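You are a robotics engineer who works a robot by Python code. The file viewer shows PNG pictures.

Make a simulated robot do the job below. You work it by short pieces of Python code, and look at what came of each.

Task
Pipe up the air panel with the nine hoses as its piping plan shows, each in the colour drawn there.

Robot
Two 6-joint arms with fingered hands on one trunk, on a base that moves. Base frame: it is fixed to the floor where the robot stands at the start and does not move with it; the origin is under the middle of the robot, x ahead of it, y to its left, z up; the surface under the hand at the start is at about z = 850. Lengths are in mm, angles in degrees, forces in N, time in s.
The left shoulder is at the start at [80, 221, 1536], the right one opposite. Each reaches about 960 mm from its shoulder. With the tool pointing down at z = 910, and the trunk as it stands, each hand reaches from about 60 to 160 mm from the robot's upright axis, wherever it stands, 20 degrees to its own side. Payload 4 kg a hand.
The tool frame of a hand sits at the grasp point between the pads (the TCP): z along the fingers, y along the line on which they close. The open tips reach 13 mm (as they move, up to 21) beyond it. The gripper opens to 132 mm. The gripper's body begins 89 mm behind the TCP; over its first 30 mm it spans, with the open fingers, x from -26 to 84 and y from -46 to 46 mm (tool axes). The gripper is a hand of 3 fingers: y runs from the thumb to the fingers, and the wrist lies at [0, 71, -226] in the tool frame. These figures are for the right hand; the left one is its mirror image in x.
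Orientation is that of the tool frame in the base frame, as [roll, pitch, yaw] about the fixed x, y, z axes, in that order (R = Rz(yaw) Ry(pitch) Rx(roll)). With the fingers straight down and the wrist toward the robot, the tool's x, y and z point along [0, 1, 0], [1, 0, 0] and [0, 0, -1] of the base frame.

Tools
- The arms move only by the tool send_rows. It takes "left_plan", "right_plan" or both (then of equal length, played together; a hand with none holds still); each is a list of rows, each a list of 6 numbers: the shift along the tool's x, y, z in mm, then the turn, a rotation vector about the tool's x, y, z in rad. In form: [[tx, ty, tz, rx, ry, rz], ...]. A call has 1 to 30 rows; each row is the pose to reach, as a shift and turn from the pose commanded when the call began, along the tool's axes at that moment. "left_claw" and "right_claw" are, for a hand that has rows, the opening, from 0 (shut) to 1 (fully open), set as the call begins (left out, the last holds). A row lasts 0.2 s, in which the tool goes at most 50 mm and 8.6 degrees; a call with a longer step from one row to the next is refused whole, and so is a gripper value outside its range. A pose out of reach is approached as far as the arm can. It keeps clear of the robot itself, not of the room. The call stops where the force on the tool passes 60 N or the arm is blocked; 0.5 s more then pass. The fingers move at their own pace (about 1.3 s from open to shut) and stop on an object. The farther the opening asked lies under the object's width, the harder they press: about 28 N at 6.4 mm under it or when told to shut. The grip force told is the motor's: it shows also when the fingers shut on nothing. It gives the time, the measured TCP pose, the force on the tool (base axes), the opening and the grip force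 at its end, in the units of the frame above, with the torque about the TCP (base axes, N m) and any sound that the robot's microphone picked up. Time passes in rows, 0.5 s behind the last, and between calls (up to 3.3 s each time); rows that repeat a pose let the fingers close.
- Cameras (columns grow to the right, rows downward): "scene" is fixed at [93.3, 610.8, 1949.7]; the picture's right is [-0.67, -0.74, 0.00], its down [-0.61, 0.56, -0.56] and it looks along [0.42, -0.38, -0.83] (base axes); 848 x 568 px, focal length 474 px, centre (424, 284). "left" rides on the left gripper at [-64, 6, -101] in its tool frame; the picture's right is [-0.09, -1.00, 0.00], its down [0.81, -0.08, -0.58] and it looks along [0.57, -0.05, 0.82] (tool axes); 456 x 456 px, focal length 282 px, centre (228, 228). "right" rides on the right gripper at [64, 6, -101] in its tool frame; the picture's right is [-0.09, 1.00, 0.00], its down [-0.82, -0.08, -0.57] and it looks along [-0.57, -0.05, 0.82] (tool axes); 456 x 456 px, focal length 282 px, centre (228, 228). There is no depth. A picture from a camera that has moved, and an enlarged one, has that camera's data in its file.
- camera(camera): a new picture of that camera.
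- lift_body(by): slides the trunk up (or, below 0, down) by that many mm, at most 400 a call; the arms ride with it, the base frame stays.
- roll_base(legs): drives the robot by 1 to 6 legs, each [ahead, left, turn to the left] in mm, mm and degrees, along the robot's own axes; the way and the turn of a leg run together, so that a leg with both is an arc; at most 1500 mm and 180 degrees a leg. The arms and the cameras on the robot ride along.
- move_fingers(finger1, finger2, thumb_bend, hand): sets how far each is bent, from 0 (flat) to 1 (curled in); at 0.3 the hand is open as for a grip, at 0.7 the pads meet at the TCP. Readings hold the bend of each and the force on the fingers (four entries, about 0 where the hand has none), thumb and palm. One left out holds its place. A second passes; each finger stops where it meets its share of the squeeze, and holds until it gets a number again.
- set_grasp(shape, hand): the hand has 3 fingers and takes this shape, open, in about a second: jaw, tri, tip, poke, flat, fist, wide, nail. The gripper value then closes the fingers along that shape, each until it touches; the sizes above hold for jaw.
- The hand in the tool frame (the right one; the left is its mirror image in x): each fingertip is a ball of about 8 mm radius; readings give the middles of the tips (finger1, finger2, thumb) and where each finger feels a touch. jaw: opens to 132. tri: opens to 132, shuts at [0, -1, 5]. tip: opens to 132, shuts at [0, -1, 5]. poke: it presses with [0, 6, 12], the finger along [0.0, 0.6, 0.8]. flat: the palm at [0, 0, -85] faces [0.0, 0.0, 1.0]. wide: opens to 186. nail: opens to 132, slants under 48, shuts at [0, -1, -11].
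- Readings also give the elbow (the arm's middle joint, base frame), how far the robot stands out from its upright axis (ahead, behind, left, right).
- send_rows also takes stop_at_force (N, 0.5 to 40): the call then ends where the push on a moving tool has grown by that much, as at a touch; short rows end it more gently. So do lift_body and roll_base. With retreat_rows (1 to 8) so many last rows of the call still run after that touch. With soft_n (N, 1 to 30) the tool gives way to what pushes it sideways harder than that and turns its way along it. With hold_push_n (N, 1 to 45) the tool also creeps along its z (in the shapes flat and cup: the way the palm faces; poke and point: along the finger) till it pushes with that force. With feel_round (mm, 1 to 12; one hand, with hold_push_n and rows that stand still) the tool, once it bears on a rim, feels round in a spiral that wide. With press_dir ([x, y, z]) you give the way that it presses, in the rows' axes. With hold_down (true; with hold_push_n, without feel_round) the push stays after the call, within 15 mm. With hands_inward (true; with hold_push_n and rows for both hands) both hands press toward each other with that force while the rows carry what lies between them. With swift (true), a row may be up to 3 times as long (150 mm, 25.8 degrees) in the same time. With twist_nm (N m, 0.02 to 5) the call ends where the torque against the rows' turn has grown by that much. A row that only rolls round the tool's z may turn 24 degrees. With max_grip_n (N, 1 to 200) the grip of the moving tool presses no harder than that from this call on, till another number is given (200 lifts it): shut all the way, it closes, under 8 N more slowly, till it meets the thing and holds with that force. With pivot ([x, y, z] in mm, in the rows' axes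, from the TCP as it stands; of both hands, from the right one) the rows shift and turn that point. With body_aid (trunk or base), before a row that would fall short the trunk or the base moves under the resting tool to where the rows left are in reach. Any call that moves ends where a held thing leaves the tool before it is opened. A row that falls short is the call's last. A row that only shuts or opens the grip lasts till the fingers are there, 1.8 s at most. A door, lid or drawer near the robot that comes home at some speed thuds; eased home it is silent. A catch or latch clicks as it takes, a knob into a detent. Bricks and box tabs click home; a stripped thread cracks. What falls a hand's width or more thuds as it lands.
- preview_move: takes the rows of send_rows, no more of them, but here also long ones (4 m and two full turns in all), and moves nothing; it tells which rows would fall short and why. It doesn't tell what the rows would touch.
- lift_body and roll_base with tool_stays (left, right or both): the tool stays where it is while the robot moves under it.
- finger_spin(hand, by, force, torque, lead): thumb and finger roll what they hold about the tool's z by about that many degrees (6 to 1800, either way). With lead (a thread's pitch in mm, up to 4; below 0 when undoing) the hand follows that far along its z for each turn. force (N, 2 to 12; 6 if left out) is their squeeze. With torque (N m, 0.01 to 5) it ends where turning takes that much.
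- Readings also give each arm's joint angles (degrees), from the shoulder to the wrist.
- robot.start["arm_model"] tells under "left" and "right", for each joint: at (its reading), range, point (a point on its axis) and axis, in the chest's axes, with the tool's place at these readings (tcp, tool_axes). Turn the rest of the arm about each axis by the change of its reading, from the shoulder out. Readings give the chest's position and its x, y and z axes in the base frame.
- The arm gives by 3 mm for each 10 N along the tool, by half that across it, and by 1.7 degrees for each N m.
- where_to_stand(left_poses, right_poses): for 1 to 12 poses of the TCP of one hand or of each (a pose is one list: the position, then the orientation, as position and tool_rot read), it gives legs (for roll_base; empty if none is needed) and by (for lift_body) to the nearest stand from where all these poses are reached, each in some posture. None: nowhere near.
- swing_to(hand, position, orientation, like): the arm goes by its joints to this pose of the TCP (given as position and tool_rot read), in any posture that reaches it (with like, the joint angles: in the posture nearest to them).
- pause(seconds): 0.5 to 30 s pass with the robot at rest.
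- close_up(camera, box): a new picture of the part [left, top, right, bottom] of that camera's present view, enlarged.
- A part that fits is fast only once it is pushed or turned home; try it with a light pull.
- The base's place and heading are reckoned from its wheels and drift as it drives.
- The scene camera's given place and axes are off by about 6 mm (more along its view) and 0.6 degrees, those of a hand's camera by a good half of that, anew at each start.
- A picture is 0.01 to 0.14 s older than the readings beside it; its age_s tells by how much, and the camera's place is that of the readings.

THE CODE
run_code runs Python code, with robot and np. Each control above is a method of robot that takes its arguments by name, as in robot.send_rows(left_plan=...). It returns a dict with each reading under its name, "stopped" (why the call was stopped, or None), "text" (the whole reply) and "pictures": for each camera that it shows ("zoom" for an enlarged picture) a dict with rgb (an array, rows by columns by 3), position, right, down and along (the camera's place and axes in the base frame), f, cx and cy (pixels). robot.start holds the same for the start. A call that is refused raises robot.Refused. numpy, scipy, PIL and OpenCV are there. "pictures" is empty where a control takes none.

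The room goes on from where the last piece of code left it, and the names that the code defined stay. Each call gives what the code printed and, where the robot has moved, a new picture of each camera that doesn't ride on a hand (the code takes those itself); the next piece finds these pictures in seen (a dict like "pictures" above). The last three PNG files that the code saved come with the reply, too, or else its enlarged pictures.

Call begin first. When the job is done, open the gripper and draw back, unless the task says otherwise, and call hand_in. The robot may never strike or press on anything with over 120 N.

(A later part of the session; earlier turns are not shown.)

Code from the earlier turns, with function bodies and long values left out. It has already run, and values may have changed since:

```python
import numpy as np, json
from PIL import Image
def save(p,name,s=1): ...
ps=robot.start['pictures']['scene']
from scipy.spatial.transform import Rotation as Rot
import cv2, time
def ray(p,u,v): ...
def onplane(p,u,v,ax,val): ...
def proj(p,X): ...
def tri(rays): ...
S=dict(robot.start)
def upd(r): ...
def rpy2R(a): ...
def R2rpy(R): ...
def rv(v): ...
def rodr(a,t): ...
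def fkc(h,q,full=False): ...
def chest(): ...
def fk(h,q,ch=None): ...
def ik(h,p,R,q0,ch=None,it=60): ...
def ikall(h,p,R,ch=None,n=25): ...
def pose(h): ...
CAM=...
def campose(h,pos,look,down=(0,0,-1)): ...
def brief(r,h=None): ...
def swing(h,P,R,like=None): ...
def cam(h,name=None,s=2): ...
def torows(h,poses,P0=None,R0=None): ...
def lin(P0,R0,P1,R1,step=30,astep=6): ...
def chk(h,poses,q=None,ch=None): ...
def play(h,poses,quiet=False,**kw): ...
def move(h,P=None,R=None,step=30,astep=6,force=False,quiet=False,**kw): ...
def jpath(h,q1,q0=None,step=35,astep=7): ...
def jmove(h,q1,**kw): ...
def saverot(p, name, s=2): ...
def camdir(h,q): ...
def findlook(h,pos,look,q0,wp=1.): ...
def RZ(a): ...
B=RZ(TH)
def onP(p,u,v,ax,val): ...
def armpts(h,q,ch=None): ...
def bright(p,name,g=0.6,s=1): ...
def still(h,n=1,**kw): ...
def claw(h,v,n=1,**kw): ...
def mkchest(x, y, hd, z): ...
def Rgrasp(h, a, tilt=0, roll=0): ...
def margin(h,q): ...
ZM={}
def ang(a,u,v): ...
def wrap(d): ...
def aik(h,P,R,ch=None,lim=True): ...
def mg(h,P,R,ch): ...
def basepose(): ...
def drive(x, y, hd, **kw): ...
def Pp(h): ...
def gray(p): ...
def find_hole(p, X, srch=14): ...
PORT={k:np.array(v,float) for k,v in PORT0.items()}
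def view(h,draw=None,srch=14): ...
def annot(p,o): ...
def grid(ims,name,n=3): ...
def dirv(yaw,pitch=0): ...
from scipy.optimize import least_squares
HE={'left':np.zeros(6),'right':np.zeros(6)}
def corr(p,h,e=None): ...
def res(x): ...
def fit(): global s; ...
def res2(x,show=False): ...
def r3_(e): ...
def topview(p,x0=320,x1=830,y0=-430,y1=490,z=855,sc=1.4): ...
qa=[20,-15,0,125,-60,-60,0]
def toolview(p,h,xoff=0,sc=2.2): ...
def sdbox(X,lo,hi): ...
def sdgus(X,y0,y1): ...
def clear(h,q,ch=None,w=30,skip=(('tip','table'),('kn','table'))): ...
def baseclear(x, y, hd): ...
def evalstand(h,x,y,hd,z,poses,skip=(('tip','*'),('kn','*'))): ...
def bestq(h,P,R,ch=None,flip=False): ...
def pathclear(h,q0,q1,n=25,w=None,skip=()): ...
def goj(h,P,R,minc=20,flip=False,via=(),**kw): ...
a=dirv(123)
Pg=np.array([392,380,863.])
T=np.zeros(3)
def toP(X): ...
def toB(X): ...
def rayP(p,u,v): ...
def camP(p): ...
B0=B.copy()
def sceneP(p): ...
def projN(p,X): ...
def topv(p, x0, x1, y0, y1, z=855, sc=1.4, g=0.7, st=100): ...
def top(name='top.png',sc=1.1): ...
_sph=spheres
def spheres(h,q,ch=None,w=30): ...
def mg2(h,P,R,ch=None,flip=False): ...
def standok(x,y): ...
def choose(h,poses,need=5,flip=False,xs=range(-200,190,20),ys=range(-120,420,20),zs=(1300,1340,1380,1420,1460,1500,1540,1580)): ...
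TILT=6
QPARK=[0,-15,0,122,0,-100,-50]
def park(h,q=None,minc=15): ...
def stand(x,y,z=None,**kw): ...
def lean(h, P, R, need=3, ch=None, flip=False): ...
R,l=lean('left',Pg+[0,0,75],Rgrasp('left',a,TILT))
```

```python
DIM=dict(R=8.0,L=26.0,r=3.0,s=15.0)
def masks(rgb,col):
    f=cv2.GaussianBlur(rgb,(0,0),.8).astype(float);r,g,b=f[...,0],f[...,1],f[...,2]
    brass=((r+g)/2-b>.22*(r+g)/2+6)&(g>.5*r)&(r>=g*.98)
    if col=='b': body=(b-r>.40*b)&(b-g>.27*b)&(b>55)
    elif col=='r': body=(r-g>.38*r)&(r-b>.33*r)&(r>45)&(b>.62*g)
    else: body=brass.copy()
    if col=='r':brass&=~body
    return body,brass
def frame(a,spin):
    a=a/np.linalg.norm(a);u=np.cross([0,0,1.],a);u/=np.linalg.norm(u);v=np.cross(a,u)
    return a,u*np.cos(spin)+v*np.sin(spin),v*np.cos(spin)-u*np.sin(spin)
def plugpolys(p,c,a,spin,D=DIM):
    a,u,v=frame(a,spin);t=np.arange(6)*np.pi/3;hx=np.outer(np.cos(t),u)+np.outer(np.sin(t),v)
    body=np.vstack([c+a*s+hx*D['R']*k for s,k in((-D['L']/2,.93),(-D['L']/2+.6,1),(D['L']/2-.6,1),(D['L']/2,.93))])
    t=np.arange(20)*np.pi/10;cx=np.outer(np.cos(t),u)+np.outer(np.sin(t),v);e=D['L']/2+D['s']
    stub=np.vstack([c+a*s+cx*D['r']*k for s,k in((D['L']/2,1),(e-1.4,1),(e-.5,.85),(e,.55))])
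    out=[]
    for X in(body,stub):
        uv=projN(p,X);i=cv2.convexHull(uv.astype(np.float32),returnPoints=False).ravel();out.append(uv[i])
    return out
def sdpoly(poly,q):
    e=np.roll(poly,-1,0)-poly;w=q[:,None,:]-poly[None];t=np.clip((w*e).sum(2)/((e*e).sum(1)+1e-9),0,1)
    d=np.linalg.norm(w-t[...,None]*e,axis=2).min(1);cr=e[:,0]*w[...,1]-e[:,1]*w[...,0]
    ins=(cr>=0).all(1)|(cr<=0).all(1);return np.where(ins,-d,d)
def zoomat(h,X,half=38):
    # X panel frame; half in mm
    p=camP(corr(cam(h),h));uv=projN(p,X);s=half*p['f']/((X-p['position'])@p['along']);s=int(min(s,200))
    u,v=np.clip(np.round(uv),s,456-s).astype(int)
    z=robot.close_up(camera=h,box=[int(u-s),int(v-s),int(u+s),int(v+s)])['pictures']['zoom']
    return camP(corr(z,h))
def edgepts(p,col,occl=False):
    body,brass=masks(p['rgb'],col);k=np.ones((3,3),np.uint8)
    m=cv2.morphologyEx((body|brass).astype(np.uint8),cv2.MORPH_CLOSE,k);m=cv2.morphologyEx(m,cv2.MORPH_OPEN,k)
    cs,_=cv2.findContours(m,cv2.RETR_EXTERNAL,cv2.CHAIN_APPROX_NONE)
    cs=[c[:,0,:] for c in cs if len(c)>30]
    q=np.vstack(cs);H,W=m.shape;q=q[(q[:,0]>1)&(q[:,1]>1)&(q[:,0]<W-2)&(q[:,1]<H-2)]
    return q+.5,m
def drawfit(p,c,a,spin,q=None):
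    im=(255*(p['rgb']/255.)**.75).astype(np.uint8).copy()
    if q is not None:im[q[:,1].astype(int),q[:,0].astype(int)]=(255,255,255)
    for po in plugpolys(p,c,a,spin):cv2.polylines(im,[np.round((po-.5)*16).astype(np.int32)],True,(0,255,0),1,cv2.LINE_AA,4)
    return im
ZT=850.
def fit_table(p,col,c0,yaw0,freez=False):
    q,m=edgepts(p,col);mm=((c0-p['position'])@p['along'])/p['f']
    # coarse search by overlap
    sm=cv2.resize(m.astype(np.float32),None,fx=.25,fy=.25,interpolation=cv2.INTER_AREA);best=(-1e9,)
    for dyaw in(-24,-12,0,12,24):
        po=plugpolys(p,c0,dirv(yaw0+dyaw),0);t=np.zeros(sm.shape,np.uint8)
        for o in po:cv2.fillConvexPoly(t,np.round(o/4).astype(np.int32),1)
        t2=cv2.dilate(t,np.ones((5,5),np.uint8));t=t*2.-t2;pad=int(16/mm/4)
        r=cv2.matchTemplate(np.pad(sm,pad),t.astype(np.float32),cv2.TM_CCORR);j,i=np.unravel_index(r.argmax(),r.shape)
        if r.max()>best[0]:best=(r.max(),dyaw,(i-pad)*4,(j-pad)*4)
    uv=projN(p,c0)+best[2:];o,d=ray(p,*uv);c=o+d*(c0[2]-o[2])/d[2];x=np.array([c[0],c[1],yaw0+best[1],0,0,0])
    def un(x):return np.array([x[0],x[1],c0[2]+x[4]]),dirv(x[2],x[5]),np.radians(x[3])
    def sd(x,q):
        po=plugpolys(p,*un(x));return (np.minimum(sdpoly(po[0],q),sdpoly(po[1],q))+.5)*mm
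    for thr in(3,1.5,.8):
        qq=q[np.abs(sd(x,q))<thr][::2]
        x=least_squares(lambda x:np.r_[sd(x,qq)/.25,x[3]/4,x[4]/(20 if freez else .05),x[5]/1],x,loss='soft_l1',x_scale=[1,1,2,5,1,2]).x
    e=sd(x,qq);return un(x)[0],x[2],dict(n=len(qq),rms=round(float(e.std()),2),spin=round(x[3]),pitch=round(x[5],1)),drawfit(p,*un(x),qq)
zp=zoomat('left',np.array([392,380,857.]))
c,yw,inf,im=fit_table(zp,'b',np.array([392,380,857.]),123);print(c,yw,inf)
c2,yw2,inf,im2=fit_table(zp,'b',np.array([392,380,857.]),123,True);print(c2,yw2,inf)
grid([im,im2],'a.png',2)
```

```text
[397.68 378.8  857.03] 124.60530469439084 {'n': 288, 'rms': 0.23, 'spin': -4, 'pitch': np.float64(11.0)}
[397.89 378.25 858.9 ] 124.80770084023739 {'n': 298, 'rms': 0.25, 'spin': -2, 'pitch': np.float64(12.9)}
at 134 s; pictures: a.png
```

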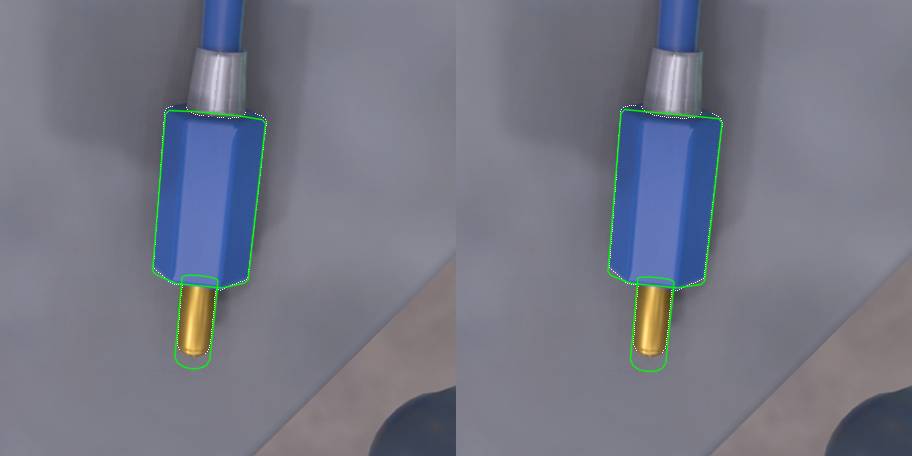

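```python
def fitdims(p,col,c,yw):
    q,m=edgepts(p,col);mm=((c-p['position'])@p['along'])/p['f'];x=np.array([c[0],c[1],yw,8,24.5,3,14.])
    def sd(x,q):
        po=plugpolys(p,np.array([x[0],x[1],857.]),dirv(x[2]),0,dict(R=x[3],L=x[4],r=x[5],s=x[6]));return (np.minimum(sdpoly(po[0],q),sdpoly(po[1],q))+.5)*mm
    for thr in(3,2,1,.7):
        qq=q[np.abs(sd(x,q))<thr];x=least_squares(lambda x:sd(x,qq)/.2,x,loss='soft_l1').x
    print(x,sd(x,qq).std(),len(qq));return x
fitdims(zp,'b',c,yw)
zr=zoomat('left',np.array([476,372,857.]))
c3,yw3,inf,im3=fit_table(zr,'r',np.array([476,372,857.]),110);print(c3,yw3,inf)
fitdims(zr,'r',c3,yw3)
grid([im3,zr['rgb']],'a.png',2)
```

```text
[397.82 378.64 123.8    8.12  26.41   2.99  14.4 ] 0.11804335959384962 552
[479.81 372.13 856.99] 108.95061520724845 {'n': 339, 'rms': 0.18, 'spin': -2, 'pitch': np.float64(-0.9)}
[479.81 372.15 109.35   8.11  26.14   2.98  14.05] 0.10619235832105108 680
at 134 s; pictures: a.png
```

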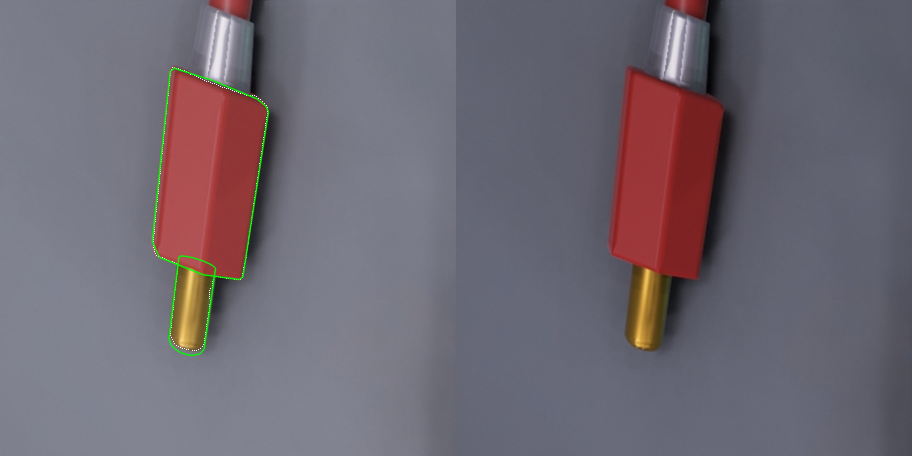

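```python
DIM.update(R=8.1,L=26.1,r=3.0,s=14.1)
c=np.array([397.8,378.6,857]);yw=123.8;a=dirv(yw);OFF=8.5
G=c-a*OFF;G[2]=864.5;Rg=Rgrasp('left',a,TILT)
R,l=lean('left',G+[0,0,20],Rg,1);print(l)
move('left',toB(G+[0,0,20]),R,step=15,left_claw=32/132)
move('left',toB(G+[0,0,6]),Rg,step=6)
r=move('left',toB(G+[0,0,-3]),Rg,step=1,stop_at_force=3)
print(Pp('left'),G,r['left_fingertips'],r['left_finger forces'],r['left_joint angles'])
cam('left','a.png');
```

```text
0
t=136 stop=None | l p=[280.5, 472.3, 882.6] rpy=[180.0, -5.9, 140.8] F=[-0.6, 0.1, 0.1] w=32.3 g=0.1
t=137 stop=None | l p=[279.1, 471.0, 871.9] rpy=[-179.9, -6.1, 140.3] F=[0.6, -0.1, -0.8] w=32.3 g=0.0
t=139 stop=stopped in row 9 (left hand): the force on the tool changed by as much as was asked; the commanded pose now lies on the row's line, as far along as the tool got | l p=[280.6, 471.6, 866.8] rpy=[-179.9, -6.1, 140.3] F=[-0.1, -0.2, 0.4] w=32.1 g=0.0
[403.64 371.78 866.8 ] [402.53 371.54 864.5 ] [[-11.4, 23.6, 4.4], [12.5, 23.5, 4.9], [-0.4, -24.9, 4.0]] [0.9, 0.0, 0.0, 0.0, 0.0, 0.0] [-10.5, -3.8, 0.0, 81.1, 24.8, -109.5, 48.4]
at 139 s; pictures: scene, a.png
```

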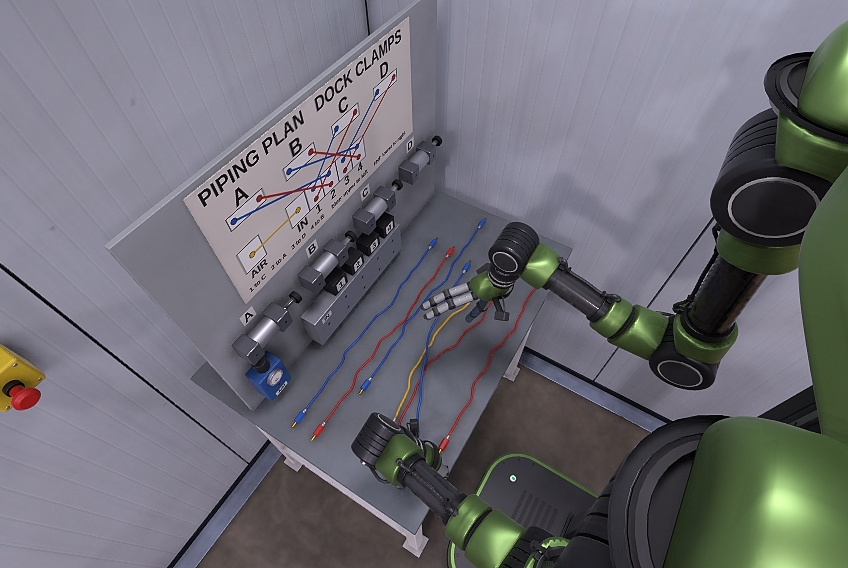

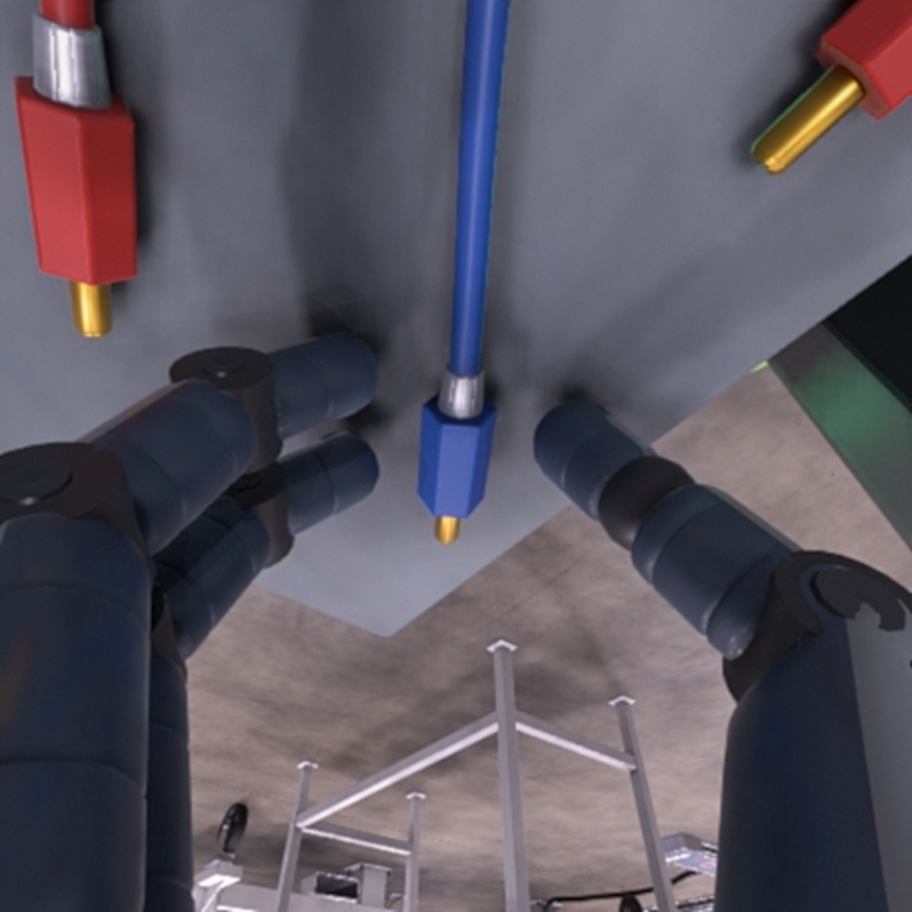

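```python
def fit_table(p,col,c0,yaw0,freez=False):
    q,m=edgepts(p,col);mm=((c0-p['position'])@p['along'])/p['f']
    sm=cv2.resize(m.astype(np.float32),None,fx=.25,fy=.25,interpolation=cv2.INTER_AREA);best=(-1e9,)
    for dyaw in(-24,-16,-8,0,8,16,24):
        po=plugpolys(p,c0,dirv(yaw0+dyaw),0);t=np.zeros(sm.shape,np.uint8)
        for o in po:cv2.fillConvexPoly(t,np.round(o/4).astype(np.int32),1)
        t2=cv2.dilate(t,np.ones((5,5),np.uint8));t=t*2.-t2;pad=int(16/mm/4)
        r=cv2.matchTemplate(np.pad(sm,pad),t.astype(np.float32),cv2.TM_CCORR);j,i=np.unravel_index(r.argmax(),r.shape)
        if r.max()>best[0]:best=(r.max(),dyaw,(i-pad)*4,(j-pad)*4)
    uv=projN(p,c0)+best[2:];o,d=ray(p,*uv);c=o+d*(c0[2]-o[2])/d[2];x=np.array([c[0],c[1],yaw0+best[1],0,0,0])
    def un(x):return np.array([x[0],x[1],c0[2]+x[4]]),dirv(x[2],x[5]),np.radians(x[3])
    def sd(x,q):
        po=plugpolys(p,*un(x));return (np.minimum(sdpoly(po[0],q),sdpoly(po[1],q))+.5)*mm
    for thr in(3,2,1.2,.8):
        qq=q[np.abs(sd(x,q))<thr][::2];w=np.sqrt(60/len(qq))
        x=least_squares(lambda x:np.r_[sd(x,qq)/.25*w,x[3]/6,x[4]/(20 if freez else .05),x[5]/1],x,x_scale=[1,1,2,5,1,2]).x
    e=sd(x,qq);return un(x)[0],x[2],dict(n=len(qq),rms=round(float(e.std()),2),spin=round(x[3]),pitch=round(float(x[5]),1)),drawfit(p,*un(x),qq)
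zp2=zoomat('left',c)
for z_ in(857,859):
  for zz in(zp,zp2):print(fit_table(zz,'b',np.array([c[0],c[1],z_]),yw)[:3])
r=claw('left',0,1);r=still('left',3);brief(r,'left');print(r['left_fingertips'],r['left_finger forces']);print([l for l in r['text'].split('\n') if 'touch' in l])
i1=zoomat('left',c,45)['rgb']
r=move('left',toB(Pp('left')+[0,0,30]),step=8);print(r['left_fingertips'],r['left_finger forces'])
zh=zoomat('left',c+[0,0,30],45)
grid([i1,zh['rgb']],'a.png',2);print(r['text'])
```

```text
(array([397.8 , 378.66, 857.01]), np.float64(123.91320408682218), {'n': 288, 'rms': 0.17, 'spin': -1, 'pitch': 1.8})
(array([398.07, 378.65, 857.  ]), np.float64(124.10539997030673), {'n': 215, 'rms': 0.18, 'spin': -2, 'pitch': 1.2})
(array([398.1 , 377.98, 859.  ]), np.float64(123.89236042812175), {'n': 291, 'rms': 0.12, 'spin': 2, 'pitch': 1.1})
(array([399.06, 377.33, 858.98]), np.float64(124.15691195052882), {'n': 214, 'rms': 0.19, 'spin': -7, 'pitch': -0.4})
t=141 stop=None | l p=[280.4, 471.7, 867.2] rpy=[-179.9, -6.1, 140.3] F=[0.1, -0.3, 2.4] w=5.3 g=5.3
[[-12.1, 12.4, 6.3], [11.9, 13.3, 6.2], [-0.1, -11.7, 3.4]] [3.0, 2.8, 0.1, 0.0, 5.8, 0.0]
['left_touch: [[-12.1, 6.9, 8.8], [10.9, 8.6, 9.4], [-0.7, -6.6, 8.7]]']
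t=142 stop=None | l p=[279.4, 470.7, 897.1] rpy=[-179.9, -6.1, 140.3] F=[0.2, -0.1, -0.7] w=4.8 g=4.9
[[-12.1, 12.4, 6.3], [11.9, 13.3, 6.2], [0.4, -10.9, 3.8]] [2.0, 2.6, 0.0, 0.0, 4.9, 0.0]
time_s: 142.5
left_position: [279.4, 470.7, 897.1]
left_tool_rot: [-179.9, -6.1, 140.3]
left_ft_force: [0.2, -0.1, -0.7]
left_wrist_torque: [0.01, -0.01, -0.02]
left_grip_width: 4.8
left_grasp_force: 4.9
left_shape: jaw
left_bend: [0.68, 0.67, 0.69]
left_finger forces: [2.0, 2.6, 0.0, 0.0, 4.9, 0.0]
left_fingertips: [[-12.1, 12.4, 6.3], [11.9, 13.3, 6.2], [0.4, -10.9, 3.8]]
left_touch: [[-10.7, 6.2, 7.8], [11.5, 8.2, 9.2], [-0.4, -4.7, 7.7]]
left_joint angles: [-10.6, -5.2, 0.0, 87.8, 25.7, -114.3, 50.9]
left_elbow: [6.8, 478.5, 1202.0]
right_position: [457.8, 219.7, 1060.0]
right_tool_rot: [135.4, 5.4, 156.2]
right_ft_force: [-0.5, 0.8, -0.3]
right_wrist_torque: [0.0, 0.0, 0.01]
right_grip_width: 131.9
right_grasp_force: 0.0
right_shape: jaw
right_bend: [0.3, 0.3, 0.3]
right_finger forces: [0.0, 0.1, 0.0, 0.1, 0.0, 0.0]
right_fingertips: [[11.9, 74.0, 4.8], [-11.6, 74.0, 5.0], [-0.2, -75.5, 3.8]]
right_joint angles: [0.1, -15.3, 0.0, 122.0, 0.1, -99.6, -50.4]
right_elbow: [70.7, 36.7, 1207.5]
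left joints allow a turn about the tool's z of: [0.0, -120.0]
trunk travel left (down, up): [-832.0, 8.0]
robot x, y, heading: [-9.5, 242.9, 16.4]
stands out: [497.0, 290.0, 304.0, 293.0]
chest position: [-8.1, 242.5, 1579.9]
chest axes: [[0.9606, 0.2781, -0.0013], [-0.2781, 0.9606, 0.0001], [0.0012, 0.0002, 1.0]]
at 142 s; pictures: scene, a.png
```

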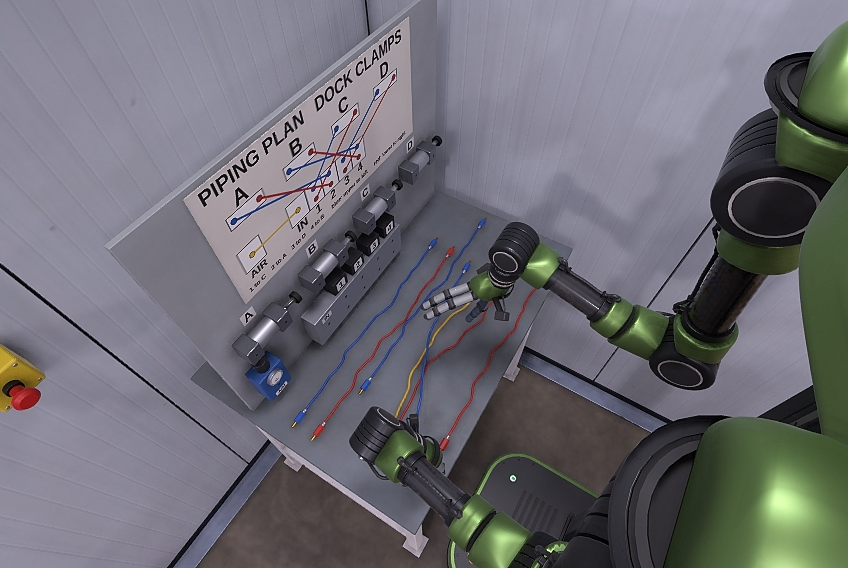

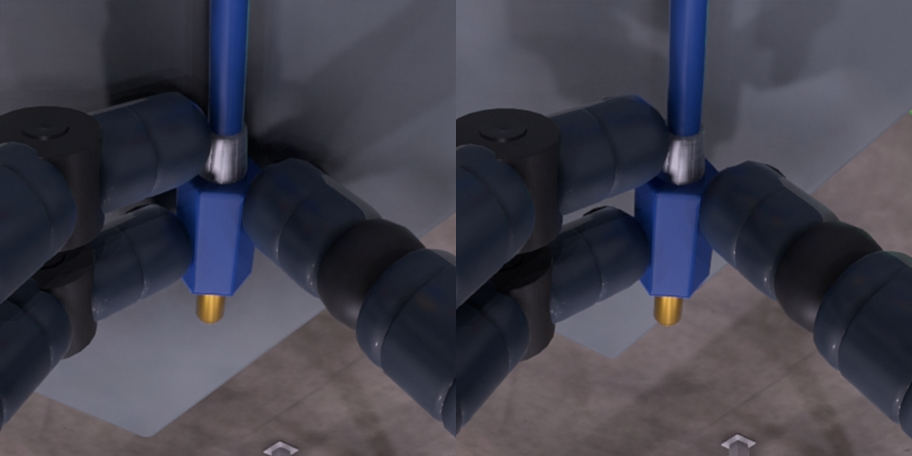

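```python
def way(h,pts,step=25,astep=6,minc=3,skip=(('tip','table'),('kn','table')),**kw):
    P0,R0=pose(h);poses=[]
    for P,R in pts:
        poses+=lin(P0,R0,toB(P),R,step,astep);P0,R0=poses[-1]
    w,j,qs=chk(h,poses)
    if w>3 or j>35: raise Exception('IK path bad %.1f jump %.1f'%(w,j))
    c=min(clear(h,q,w=S[h+'_grip_width'],skip=skip) for q in qs)
    if c[0]<minc: raise Exception('clearance %s'%(c,))
    return play(h,poses,**kw)
def L_(h,P,R,need=4): return (np.array(P,float),lean(h,np.array(P,float),R,need)[0])
R90=Rgrasp('left',dirv(90),TILT)
way('left',[L_('left',(420,372,960),Rgrasp('left',dirv(115),TILT)),L_('left',(570,385,960),R90),L_('left',(575,400,890),R90),((575,400,869),R90)])
claw('left',32/132,3)
way('left',[L_('left',(575,400,930),R90)])
top();cam('left','a.png',1);
```

```text
t=146 stop=None | l p=[435.7, 549.2, 867.9] rpy=[-179.9, -5.9, 106.8] F=[0.4, 1.5, 0.3] w=4.7 g=5.0
t=149 stop=None | l p=[437.8, 547.4, 929.7] rpy=[162.0, -3.7, 108.0] F=[0.7, 0.0, 0.7] w=31.5 g=0.1
at 149 s; pictures: scene, top.png, a.png
```

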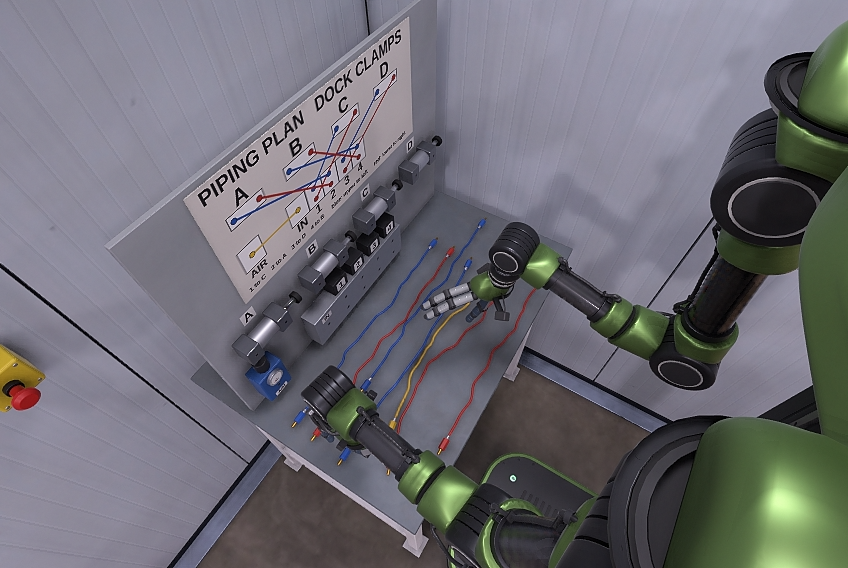

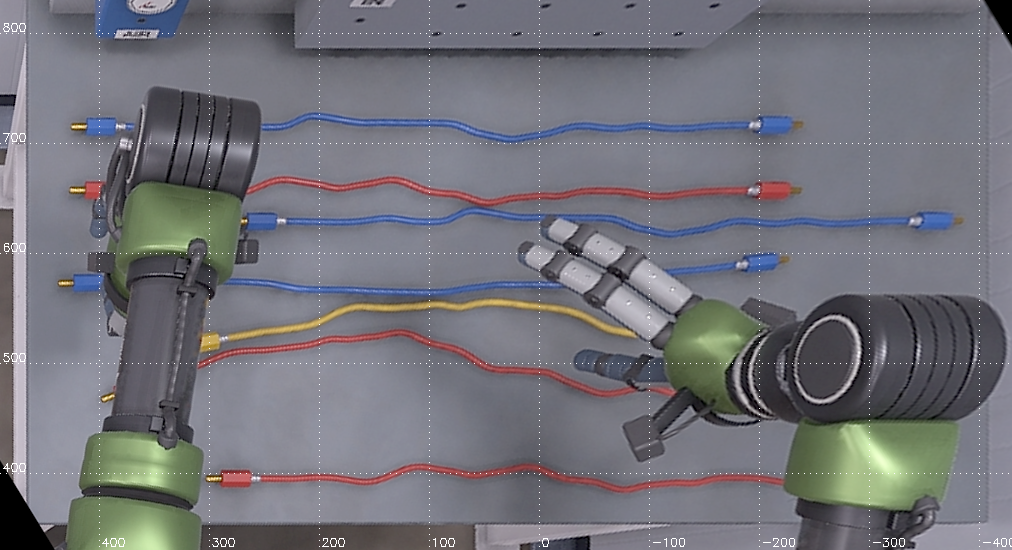

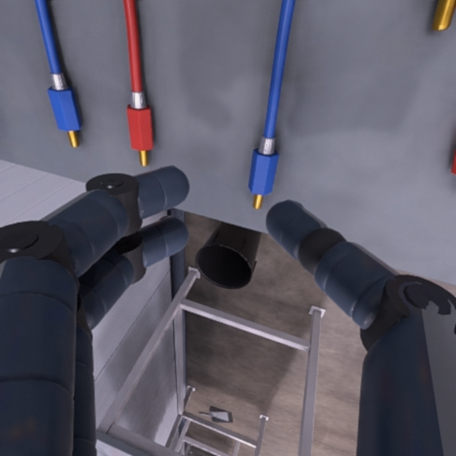

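```python
upd(robot.set_grasp(shape='nail',hand='left'));claw('left',30/132,6)
c0=np.array([573,410,857.]);zp=zoomat('left',c0);c,yw,inf,im=fit_table(zp,'b',c0,90);print(c,yw,inf)
a=dirv(yw);Rg=Rgrasp('left',a,TILT)
G=c-a*(OFF-1.5);G[2]=850
way('left',[L_('left',G+[0,0,25],Rg,2),(G+[0,0,8],Rg)],step=12,skip=(('tip','*'),('kn','table')))
r=move('left',toB(G+[0,0,-6]),Rg,step=1,stop_at_force=3)
print(Pp('left'),G,r['left_fingertips'],r['left_finger forces'],r.get('left_touch'),r['left_joint angles'])
grid([im,cam('left')['rgb']],'a.png',2)
```

```text
[576.28 410.88 857.  ] 91.17632466894156 {'n': 259, 'rms': 0.13, 'spin': 0, 'pitch': 0.7}
t=155 stop=None | l p=[438.6, 553.2, 857.7] rpy=[179.9, -6.1, 107.6] F=[-0.6, 0.0, -0.2] w=29.9 g=0.0
t=158 stop=stopped in row 13 (left hand): the force on the tool changed by as much as was asked; the commanded pose now lies on the row's line, as far along as the tool got | l p=[436.9, 550.2, 848.6] rpy=[-179.9, -5.9, 108.1] F=[0.7, -0.1, 2.6] w=29.9 g=0.1
[575.88 402.45 848.6 ] [576.42 403.88 850.  ] [[-12.4, 23.8, -11.2], [12.0, 23.2, -10.9], [-0.2, -24.3, -12.7]] [0.0, 0.0, 0.0, 0.1, 2.1, 0.0] [None, None, [-5.5, -23.4, -1.7]] [-8.0, 33.6, 0.0, 24.4, 1.8, -98.2, 11.7]
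at 158 s; pictures: scene, a.png
```

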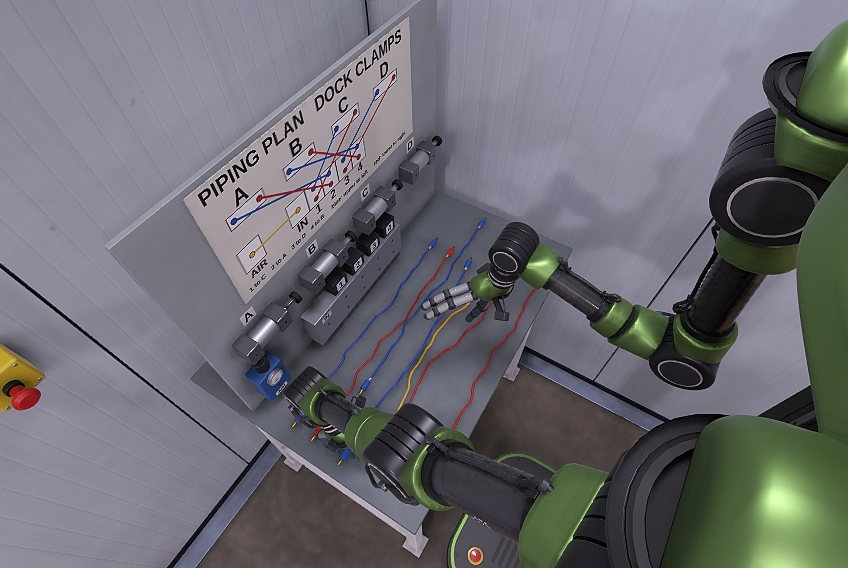

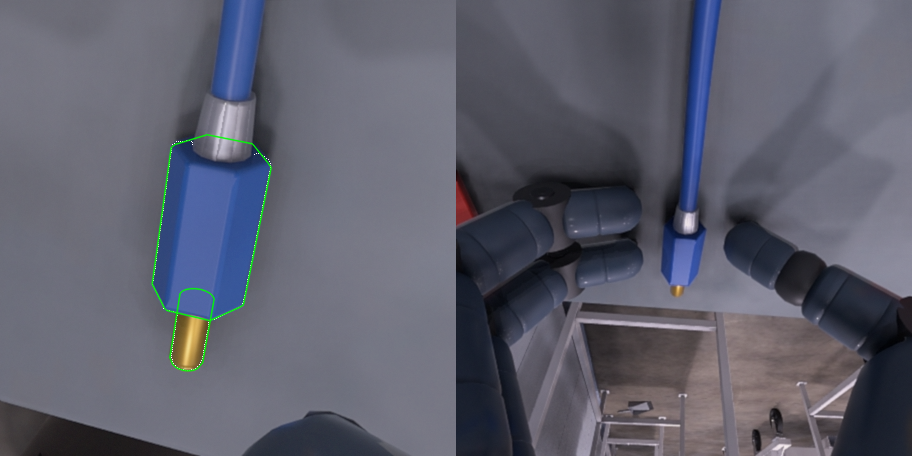

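```python
def gi(r,h): print('  w',r[h+'_grip_width'],'g',r[h+'_grasp_force'],r[h+'_fingertips'],r[h+'_finger forces'],r.get(h+'_touch'))
r=claw('left',0,2,hold_push_n=3);brief(r,'left');gi(r,'left')
r=still('left',3);gi(r,'left')
i1=zoomat('left',c,45)['rgb']
r=move('left',toB(Pp('left')+[0,0,24]),step=8);gi(r,'left')
r=still('left',5);gi(r,'left')
zh=zoomat('left',c+[0,0,24],45)
grid([i1,zh['rgb']],'a.png',2)
```

```text
t=160 stop=None | l p=[435.3, 549.7, 848.1] rpy=[-180.0, -6.0, 108.1] F=[-1.9, -0.2, 2.5] w=9.6 g=5.2
  w 9.6 g 5.2 [[-12.4, 10.9, -11.0], [12.7, 13.3, -10.5], [0.1, -13.7, -12.4]] [1.2, 3.1, 0.1, 0.0, 5.2, 0.0] [[-11.0, 4.4, -10.7], [10.9, 7.9, -7.8], [0.0, -7.4, -8.5]]
  w 9.6 g 4.3 [[-12.4, 10.9, -11.0], [12.7, 13.3, -10.5], [0.1, -13.7, -12.4]] [1.2, 3.2, 0.0, 0.0, 5.3, 0.0] [[-10.5, 4.2, -9.5], [10.2, 6.8, -8.0], [-0.8, -8.4, -8.1]]
t=162 stop=None | l p=[435.5, 549.6, 871.3] rpy=[-180.0, -5.9, 108.1] F=[0.0, 0.3, 0.0] w=6.8 g=11.7
  w 6.8 g 11.7 [[-11.8, 10.0, -10.4], [11.6, 12.6, -9.6], [-0.4, -11.7, -13.6]] [2.8, 4.5, 0.0, 0.0, 6.1, 0.0] [[-9.8, 5.0, -5.7], [9.7, 6.1, -4.5], [1.1, -5.9, -8.7]]
  w 5.4 g 23.9 [[-11.8, 10.0, -10.4], [11.6, 12.6, -9.6], [-0.7, -9.7, -13.7]] [8.3, 10.7, 0.0, 0.1, 17.3, 0.0] [[-9.3, 4.0, -4.3], [9.0, 6.4, -4.5], [2.3, -6.7, -8.4]]
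at 163 s; pictures: scene, a.png
```

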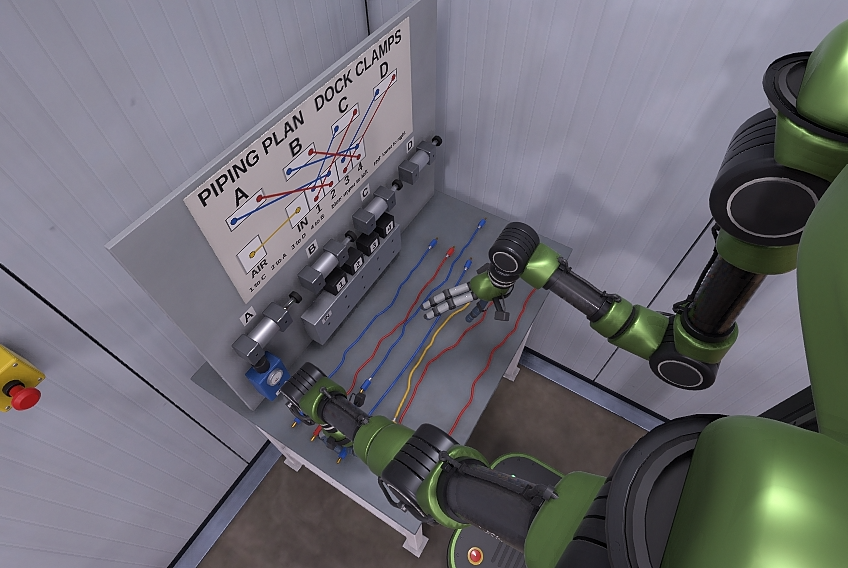

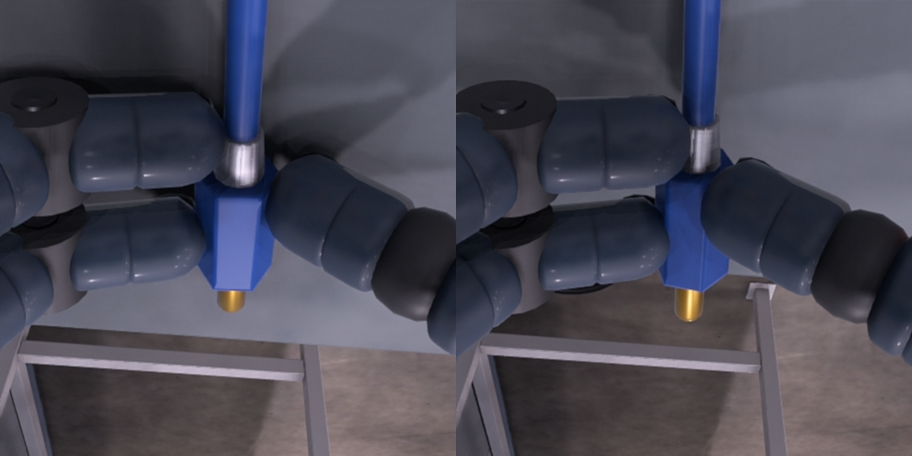

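```python
def camT(p,h):
    # picture (raw, base frame) -> camera in the tool frame, using the fixed mount
    t,M=CAM[h];e=HE[h];q=dict(p);q['position']=t+M@e[:3];q['right'],q['down'],q['along']=(M@rv(e[3:])).T;return q
# mount as given: average over the calibration views is not stored, so refresh from a few readings
def refresh_mount(h):
    r=robot.camera(camera=h);p=r['pictures'][h];r2=still(h,1)
    P,R=pose(h);M=R.T@np.array([p['right'],p['down'],p['along']]).T
    print(h,R.T@(p['position']-P),CAM[h][0],np.degrees(Rot.from_matrix(CAM[h][1].T@M).as_rotvec()), [k for k in r.keys()][:8])
refresh_mount('left')
def handzoom(h):
    box=[168,178,288,298] 
    return camT(robot.close_up(camera=h,box=box)['pictures']['zoom'],h)
def fingermask(rgb):
    f=cv2.GaussianBlur(rgb,(0,0),1).astype(float);r,g,b=f[...,0],f[...,1],f[...,2]
    return ((b-r>.17*b)&(b-r<=.5*b)&(b<125))|(f.max(2)<38)
zh=handzoom('left');body,brass=masks(zh['rgb'],'b');fm=fingermask(zh['rgb'])
vis=np.zeros_like(zh['rgb']);vis[fm]=(90,90,90);vis[body]=(0,0,255);vis[brass]=(255,255,0)
grid([zh['rgb'],vis],'a.png',2)
for uv in[(240,240),(225,200),(260,290),(100,150),(330,230),(160,250),(300,200),(230,330),(60,420),(400,50)]:print(uv,zh['rgb'][uv[1],uv[0]])
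```

```text
left [ -63.71    6.19 -101.18] [ -63.58    4.76 -100.51] [-0.18 -0.05 -0.18] ['stopped', 'text', 'taken', 'pictures']
(240, 240) [15 25 50]
(225, 200) [19 33 71]
(260, 290) [35 43 59]
(100, 150) [35 42 55]
(330, 230) [35 38 48]
(160, 250) [14 22 47]
(300, 200) [22 30 49]
(230, 330) [ 56  79 154]
(60, 420) [70 62 64]
(400, 50) [121 121 137]
at 164 s; pictures: scene, a.png
```

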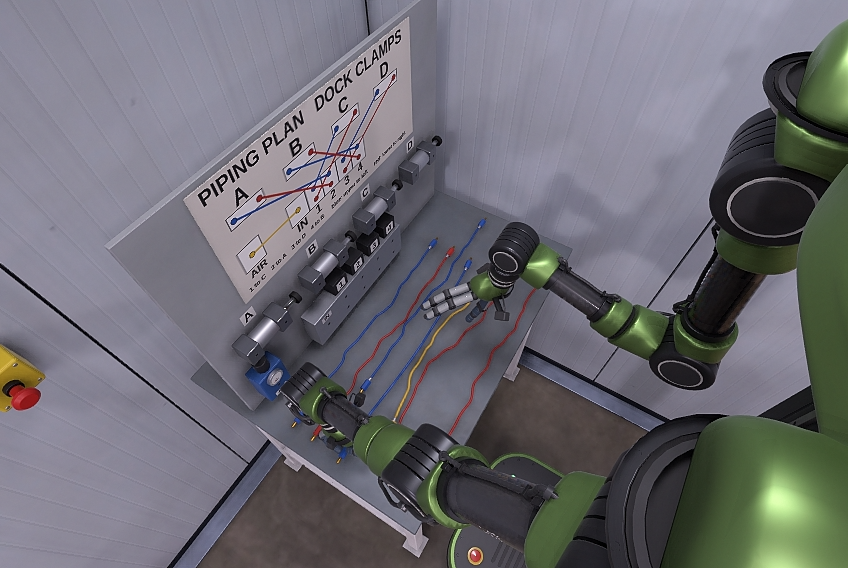

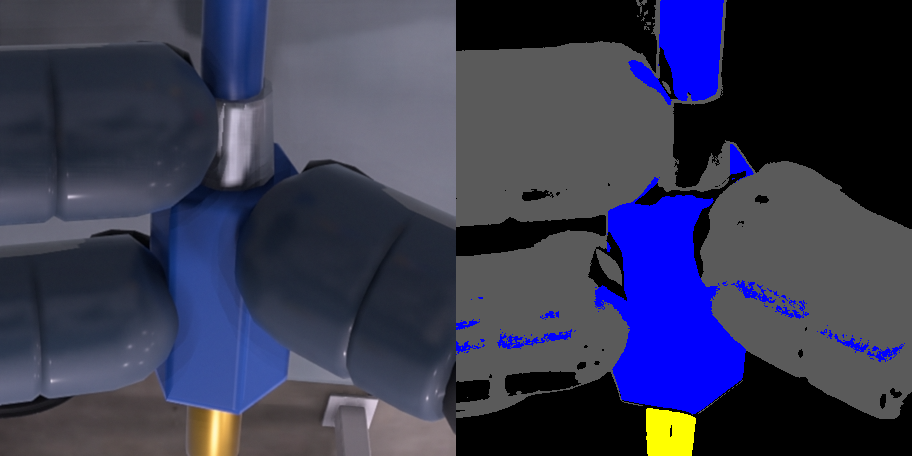

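```python
MOUNT={'left':[],'right':[]}
def refresh_mount(h):
    still(h,1);p=cam(h);P,R=pose(h);M=R.T@np.array([p['right'],p['down'],p['along']]).T
    MOUNT[h].append((R.T@(p['position']-P),M));t=np.mean([m[0] for m in MOUNT[h]],0);u,_,vt=np.linalg.svd(np.mean([m[1] for m in MOUNT[h]],0))
    CAM[h]=(t,u@vt);return MOUNT[h][-1][0]
print(refresh_mount('left'),refresh_mount('right'))
DIM.update(fe=8.0,hr=2.75)
def hosepoly(p,c,a,D=DIM):
    a,u,v=frame(a,0);t=np.arange(20)*np.pi/10;cx=np.outer(np.cos(t),u)+np.outer(np.sin(t),v);s0=-D['L']/2-D['fe']
    uv=projN(p,np.vstack([c+a*s+cx*D['hr'] for s in(s0,s0-30)]));return uv[cv2.convexHull(uv.astype(np.float32),returnPoints=False).ravel()]
# calibrate ferrule length and hose radius on the table view
q_,m_=edgepts(zp,'b');mm=((c-zp['position'])@zp['along'])/zp['f'];near=np.linalg.norm(q_-projN(zp,c-a*23),axis=1)*mm<5.5
s_=least_squares(lambda x:(sdpoly(hosepoly(zp,c+[0,0,x[2]*0]+np.cross([0,0,1],a)*x[2],a,dict(DIM,fe=x[0],hr=x[1])),q_[near])+.5)*mm/.2,[8,2.75,0],loss='soft_l1');print(s_.x,near.sum())
DIM['fe'],DIM['hr']=s_.x[:2]
def handzoom(h):
    return camT(robot.close_up(camera=h,box=[153,170,303,320])['pictures']['zoom'],h)
def segd(q,a,b):
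    e=b-a;t=np.clip((q-a)@e/(e@e),0,1);return np.linalg.norm(q-a-t[:,None]*e,axis=1)
FLIP=np.diag([1,-1,-1.])
def fit_hand(h,col,p=None,tips=None,x0=None):
    # works in the frame F = FLIP*tool (z up); returns centre and axis in the tool frame
    p=handzoom(h) if p is None else p;tips=np.array(S[h+'_fingertips']) if tips is None else tips
    f=dict(p)
    for k in('position','right','down','along'):f[k]=FLIP@p[k]
    sx=1 if h=='left' else -1;q,m=edgepts(f,col);keep=np.ones(len(q),bool)
    for t,d in zip(tips,([0,30,-3],[0,30,-3],[0,-22,-20]) if S[h+'_shape']=='nail' else ([0,20,-20],[0,20,-20],[0,-15,-25])):
        z=(t-p['position'])@p['along'];keep&=segd(q,projN(p,t),projN(p,t+d))>9.2*p['f']/z
    q=q[keep];zc=-(tips[:,2].mean()+6);c0=np.array([sx*8.,0,zc]);mm=((c0-f['position'])@f['along'])/f['f']
    def un(x):return x[:3],dirv(x[3]+(0 if sx>0 else 180),x[4]),np.radians(x[5])
    def sd(x,q):
        c,a,sp=un(x);po=plugpolys(f,c,a,sp)
        return (np.minimum(np.minimum(sdpoly(po[0],q),sdpoly(po[1],q)),sdpoly(hosepoly(f,c,a),q))+.5)*mm
    xp=np.r_[c0,0,-3,0];sg=np.array([4,3,4,6,8,1e3]);best=None
    starts=[np.r_[c0+[dx*sx,0,0],0,pt,sp] for sp in(-20,0,20) for dx,pt in((0,-4),(2,6),(-2,0))] if x0 is None else [x0]
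    for x in starts:
        for thr in((4,2.5,1.5,.9) if x0 is None else (2.5,1.5,.9)):
            c,a,sp=un(x);e=sd(x,q);ok=np.abs(e)<thr
            d0=projN(f,c+a*27)-projN(f,c-a*21);d0/=np.linalg.norm(d0);s0=(q-projN(f,c-a*21))@d0*mm
            ok&=(s0>-4)&~((s0>3.5)&(s0<14)&(e<-.4))
            qq=q[ok][::(3 if thr>1 else 1)]
            if len(qq)<12:break
            w=np.sqrt(100/len(qq))
            x=least_squares(lambda x:np.r_[np.arcsinh(sd(x,qq)/.25)*w,(x-xp)/sg],x,x_scale=[1,1,1,2,2,5],max_nfev=15).x
        e=sd(x,q);sc_=np.exp(-(e/.3)**2).sum()
        if best is None or sc_>best[0]:best=(sc_,x,qq)
    _,x,qq=best;c,a,sp=un(x);im=drawfit(f,c,a,sp,qq);cv2.polylines(im,[np.round((hosepoly(f,c,a)-.5)*16).astype(np.int32)],True,(0,255,255),1,cv2.LINE_AA,4)
    out=dict(c=FLIP@c,a=FLIP@a,tip=FLIP@(c+a*(DIM['L']/2+DIM['s'])),x=x,rms=float(sd(x,qq).std()),n=len(qq),im=im,p=p)
    print('  in hand: c',out['c'],'tip',out['tip'],'yaw %.1f pitch %.1f spin %.0f rms %.2f n %d'%(x[3],x[4],x[5],out['rms'],out['n']))
    return out
t0=time.time();H=fit_hand('left','b');print(time.time()-t0)
P,R=pose('left');cP=toP(P+R@H['c']);aP=B.T@R@H['a'];print(cP,aP)
uv=projN(sceneP(ps),cP);zz=sceneP(robot.close_up(camera='scene',box=[int(uv[0]-47),int(uv[1]-47),int(uv[0]+47),int(uv[1]+47)])['pictures']['zoom'])
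grid([H['im'],cv2.resize(drawfit(zz,cP,aP,0)[:,140:708],(456,456))],'a.png',2)
```

```text
[ -63.7     6.19 -101.28] [  66.03    5.65 -101.66]
[ 9.69  3.09 -0.13] 98
  in hand: c [10.07  0.32 -5.25] tip [37.13 -1.08 -6.86] yaw 3.0 pitch 3.4 spin -45 rms 0.19 n 303
5.942068815231323
[574.34 411.78 877.46] [-0.08  0.98  0.16]
at 164 s; pictures: scene, a.png
```

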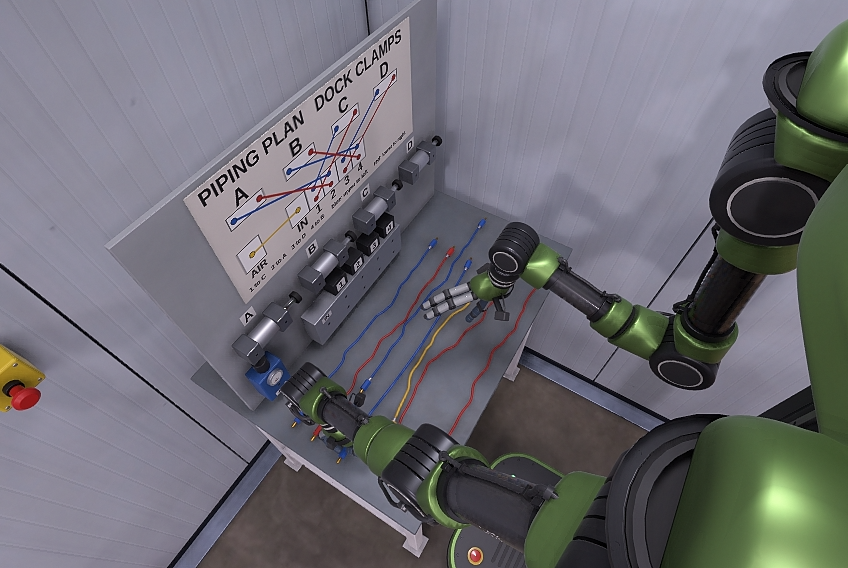

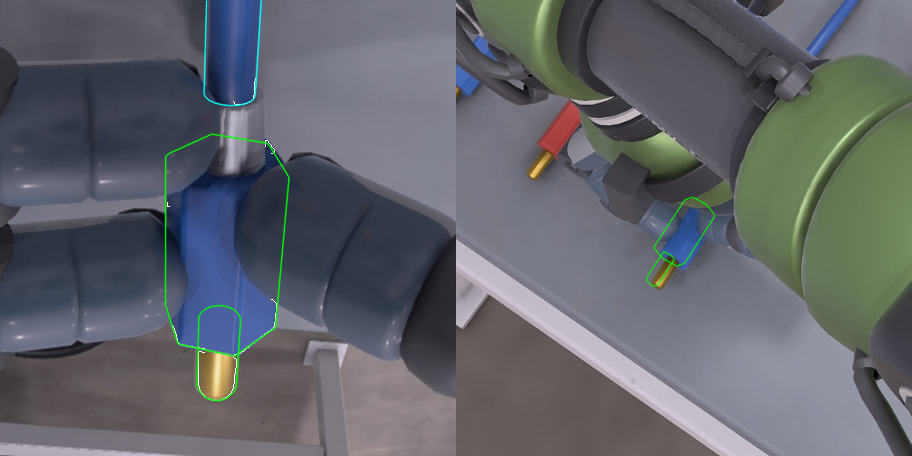

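```python
SK=(('tip','*'),('kn','table'))
def rel(h,d,n=None,step=8,quiet=True,**kw):
    # shift by d (panel frame) from the commanded pose
    P,R=pose(h);v=R.T@(B@np.array(d,float));n=n or max(1,int(np.ceil(np.linalg.norm(v)/step)))
    r=upd(getattr(robot,'send_rows')(**{h+'_plan':[[float(x) for x in v*k/n]+[0,0,0] for k in range(1,n+1)]},**kw))
    if not quiet:brief(r,h)
    return r
def putdown(h):
    r=rel(h,[0,0,-(Pp(h)[2]-845)],step=2,stop_at_force=2.5);claw(h,30/132,3);rel(h,[0,0,55],step=14)
def tryg(h,col,c0,yw0,shape,tilt,off,push,mx,roll=0):
    if S[h+'_shape']!=shape:upd(robot.set_grasp(shape=shape,hand=h));claw(h,30/132,6)
    zp=zoomat(h,c0);c,yw,inf,im=fit_table(zp,col,c0,yw0);a=dirv(yw);Rg=Rgrasp(h,a,tilt,roll)
    zt=(-11 if shape=='nail' else 5);t=np.radians(tilt)
    G=c-a*(off+zt*np.sin(t));G[2]=850+(zt+11)*np.cos(t)+(12*np.sin(t) if shape!='nail' else max(0,12*np.sin(t)-2)-1)
    way(h,[L_(h,G+[0,0,22],Rg,1),(G+[0,0,7],Rg)],step=12,skip=SK,quiet=True)
    r=move(h,toB(G+[0,0,-6]),Rg,step=1.5,stop_at_force=2.5,quiet=True) ;print(shape,tilt,off,push,mx,'touch',Pp(h)-G,r[h+'_finger forces'])
    r=claw(h,0,2,hold_push_n=push,max_grip_n=mx);r=still(h,2);gi(r,h)
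    H0=fit_hand(h,col)
    rel(h,[0,0,24]);r=still(h,6);gi(r,h)
    H1=fit_hand(h,col);return c,yw,H0,H1
putdown('left')
c,yw,H0,H1=tryg('left','b',np.array([576,411,857.]),91,'nail',13,8,3,200)
putdown('left')
c,yw,H2,H3=tryg('left','b',c,yw,'jaw',6,8,9,200)
grid([H0['im'],H1['im'],H2['im'],H3['im']],'a.png',4)
```

```text
Traceback (most recent call last):
  File "code56", line 23, in <module>
    c,yw,H0,H1=tryg('left','b',np.array([576,411,857.]),91,'nail',13,8,3,200)
               ~~~~^^^^^^^^^^^^^^^^^^^^^^^^^^^^^^^^^^^^^^^^^^^^^^^^^^^^^^^^^^
  File "code56", line 17, in tryg
    r=move(h,toB(G+[0,0,-6]),Rg,step=1.5,stop_at_force=2.5,quiet=True) ;print(shape,tilt,off,push,mx,'touch',Pp(h)-G,r[h+'_finger forces'])
  File "code8", line 24, in move
    if (w>3 or j>35) and not force: raise Exception('IK path bad %.1f jump %.1f %s'%(w,j,qs[-1]))
                                    ^^^^^^^^^^^^^^^^^^^^^^^^^^^^^^^^^^^^^^^^^^^^^^^^^^^^^^^^^^^^^
Exception: IK path bad 12.9 jump 4.0 [-10.23  35.48   0.    19.98  -1.05 -96.97  18.32]
at 172 s; pictures: scene, 199_zoom.png
```

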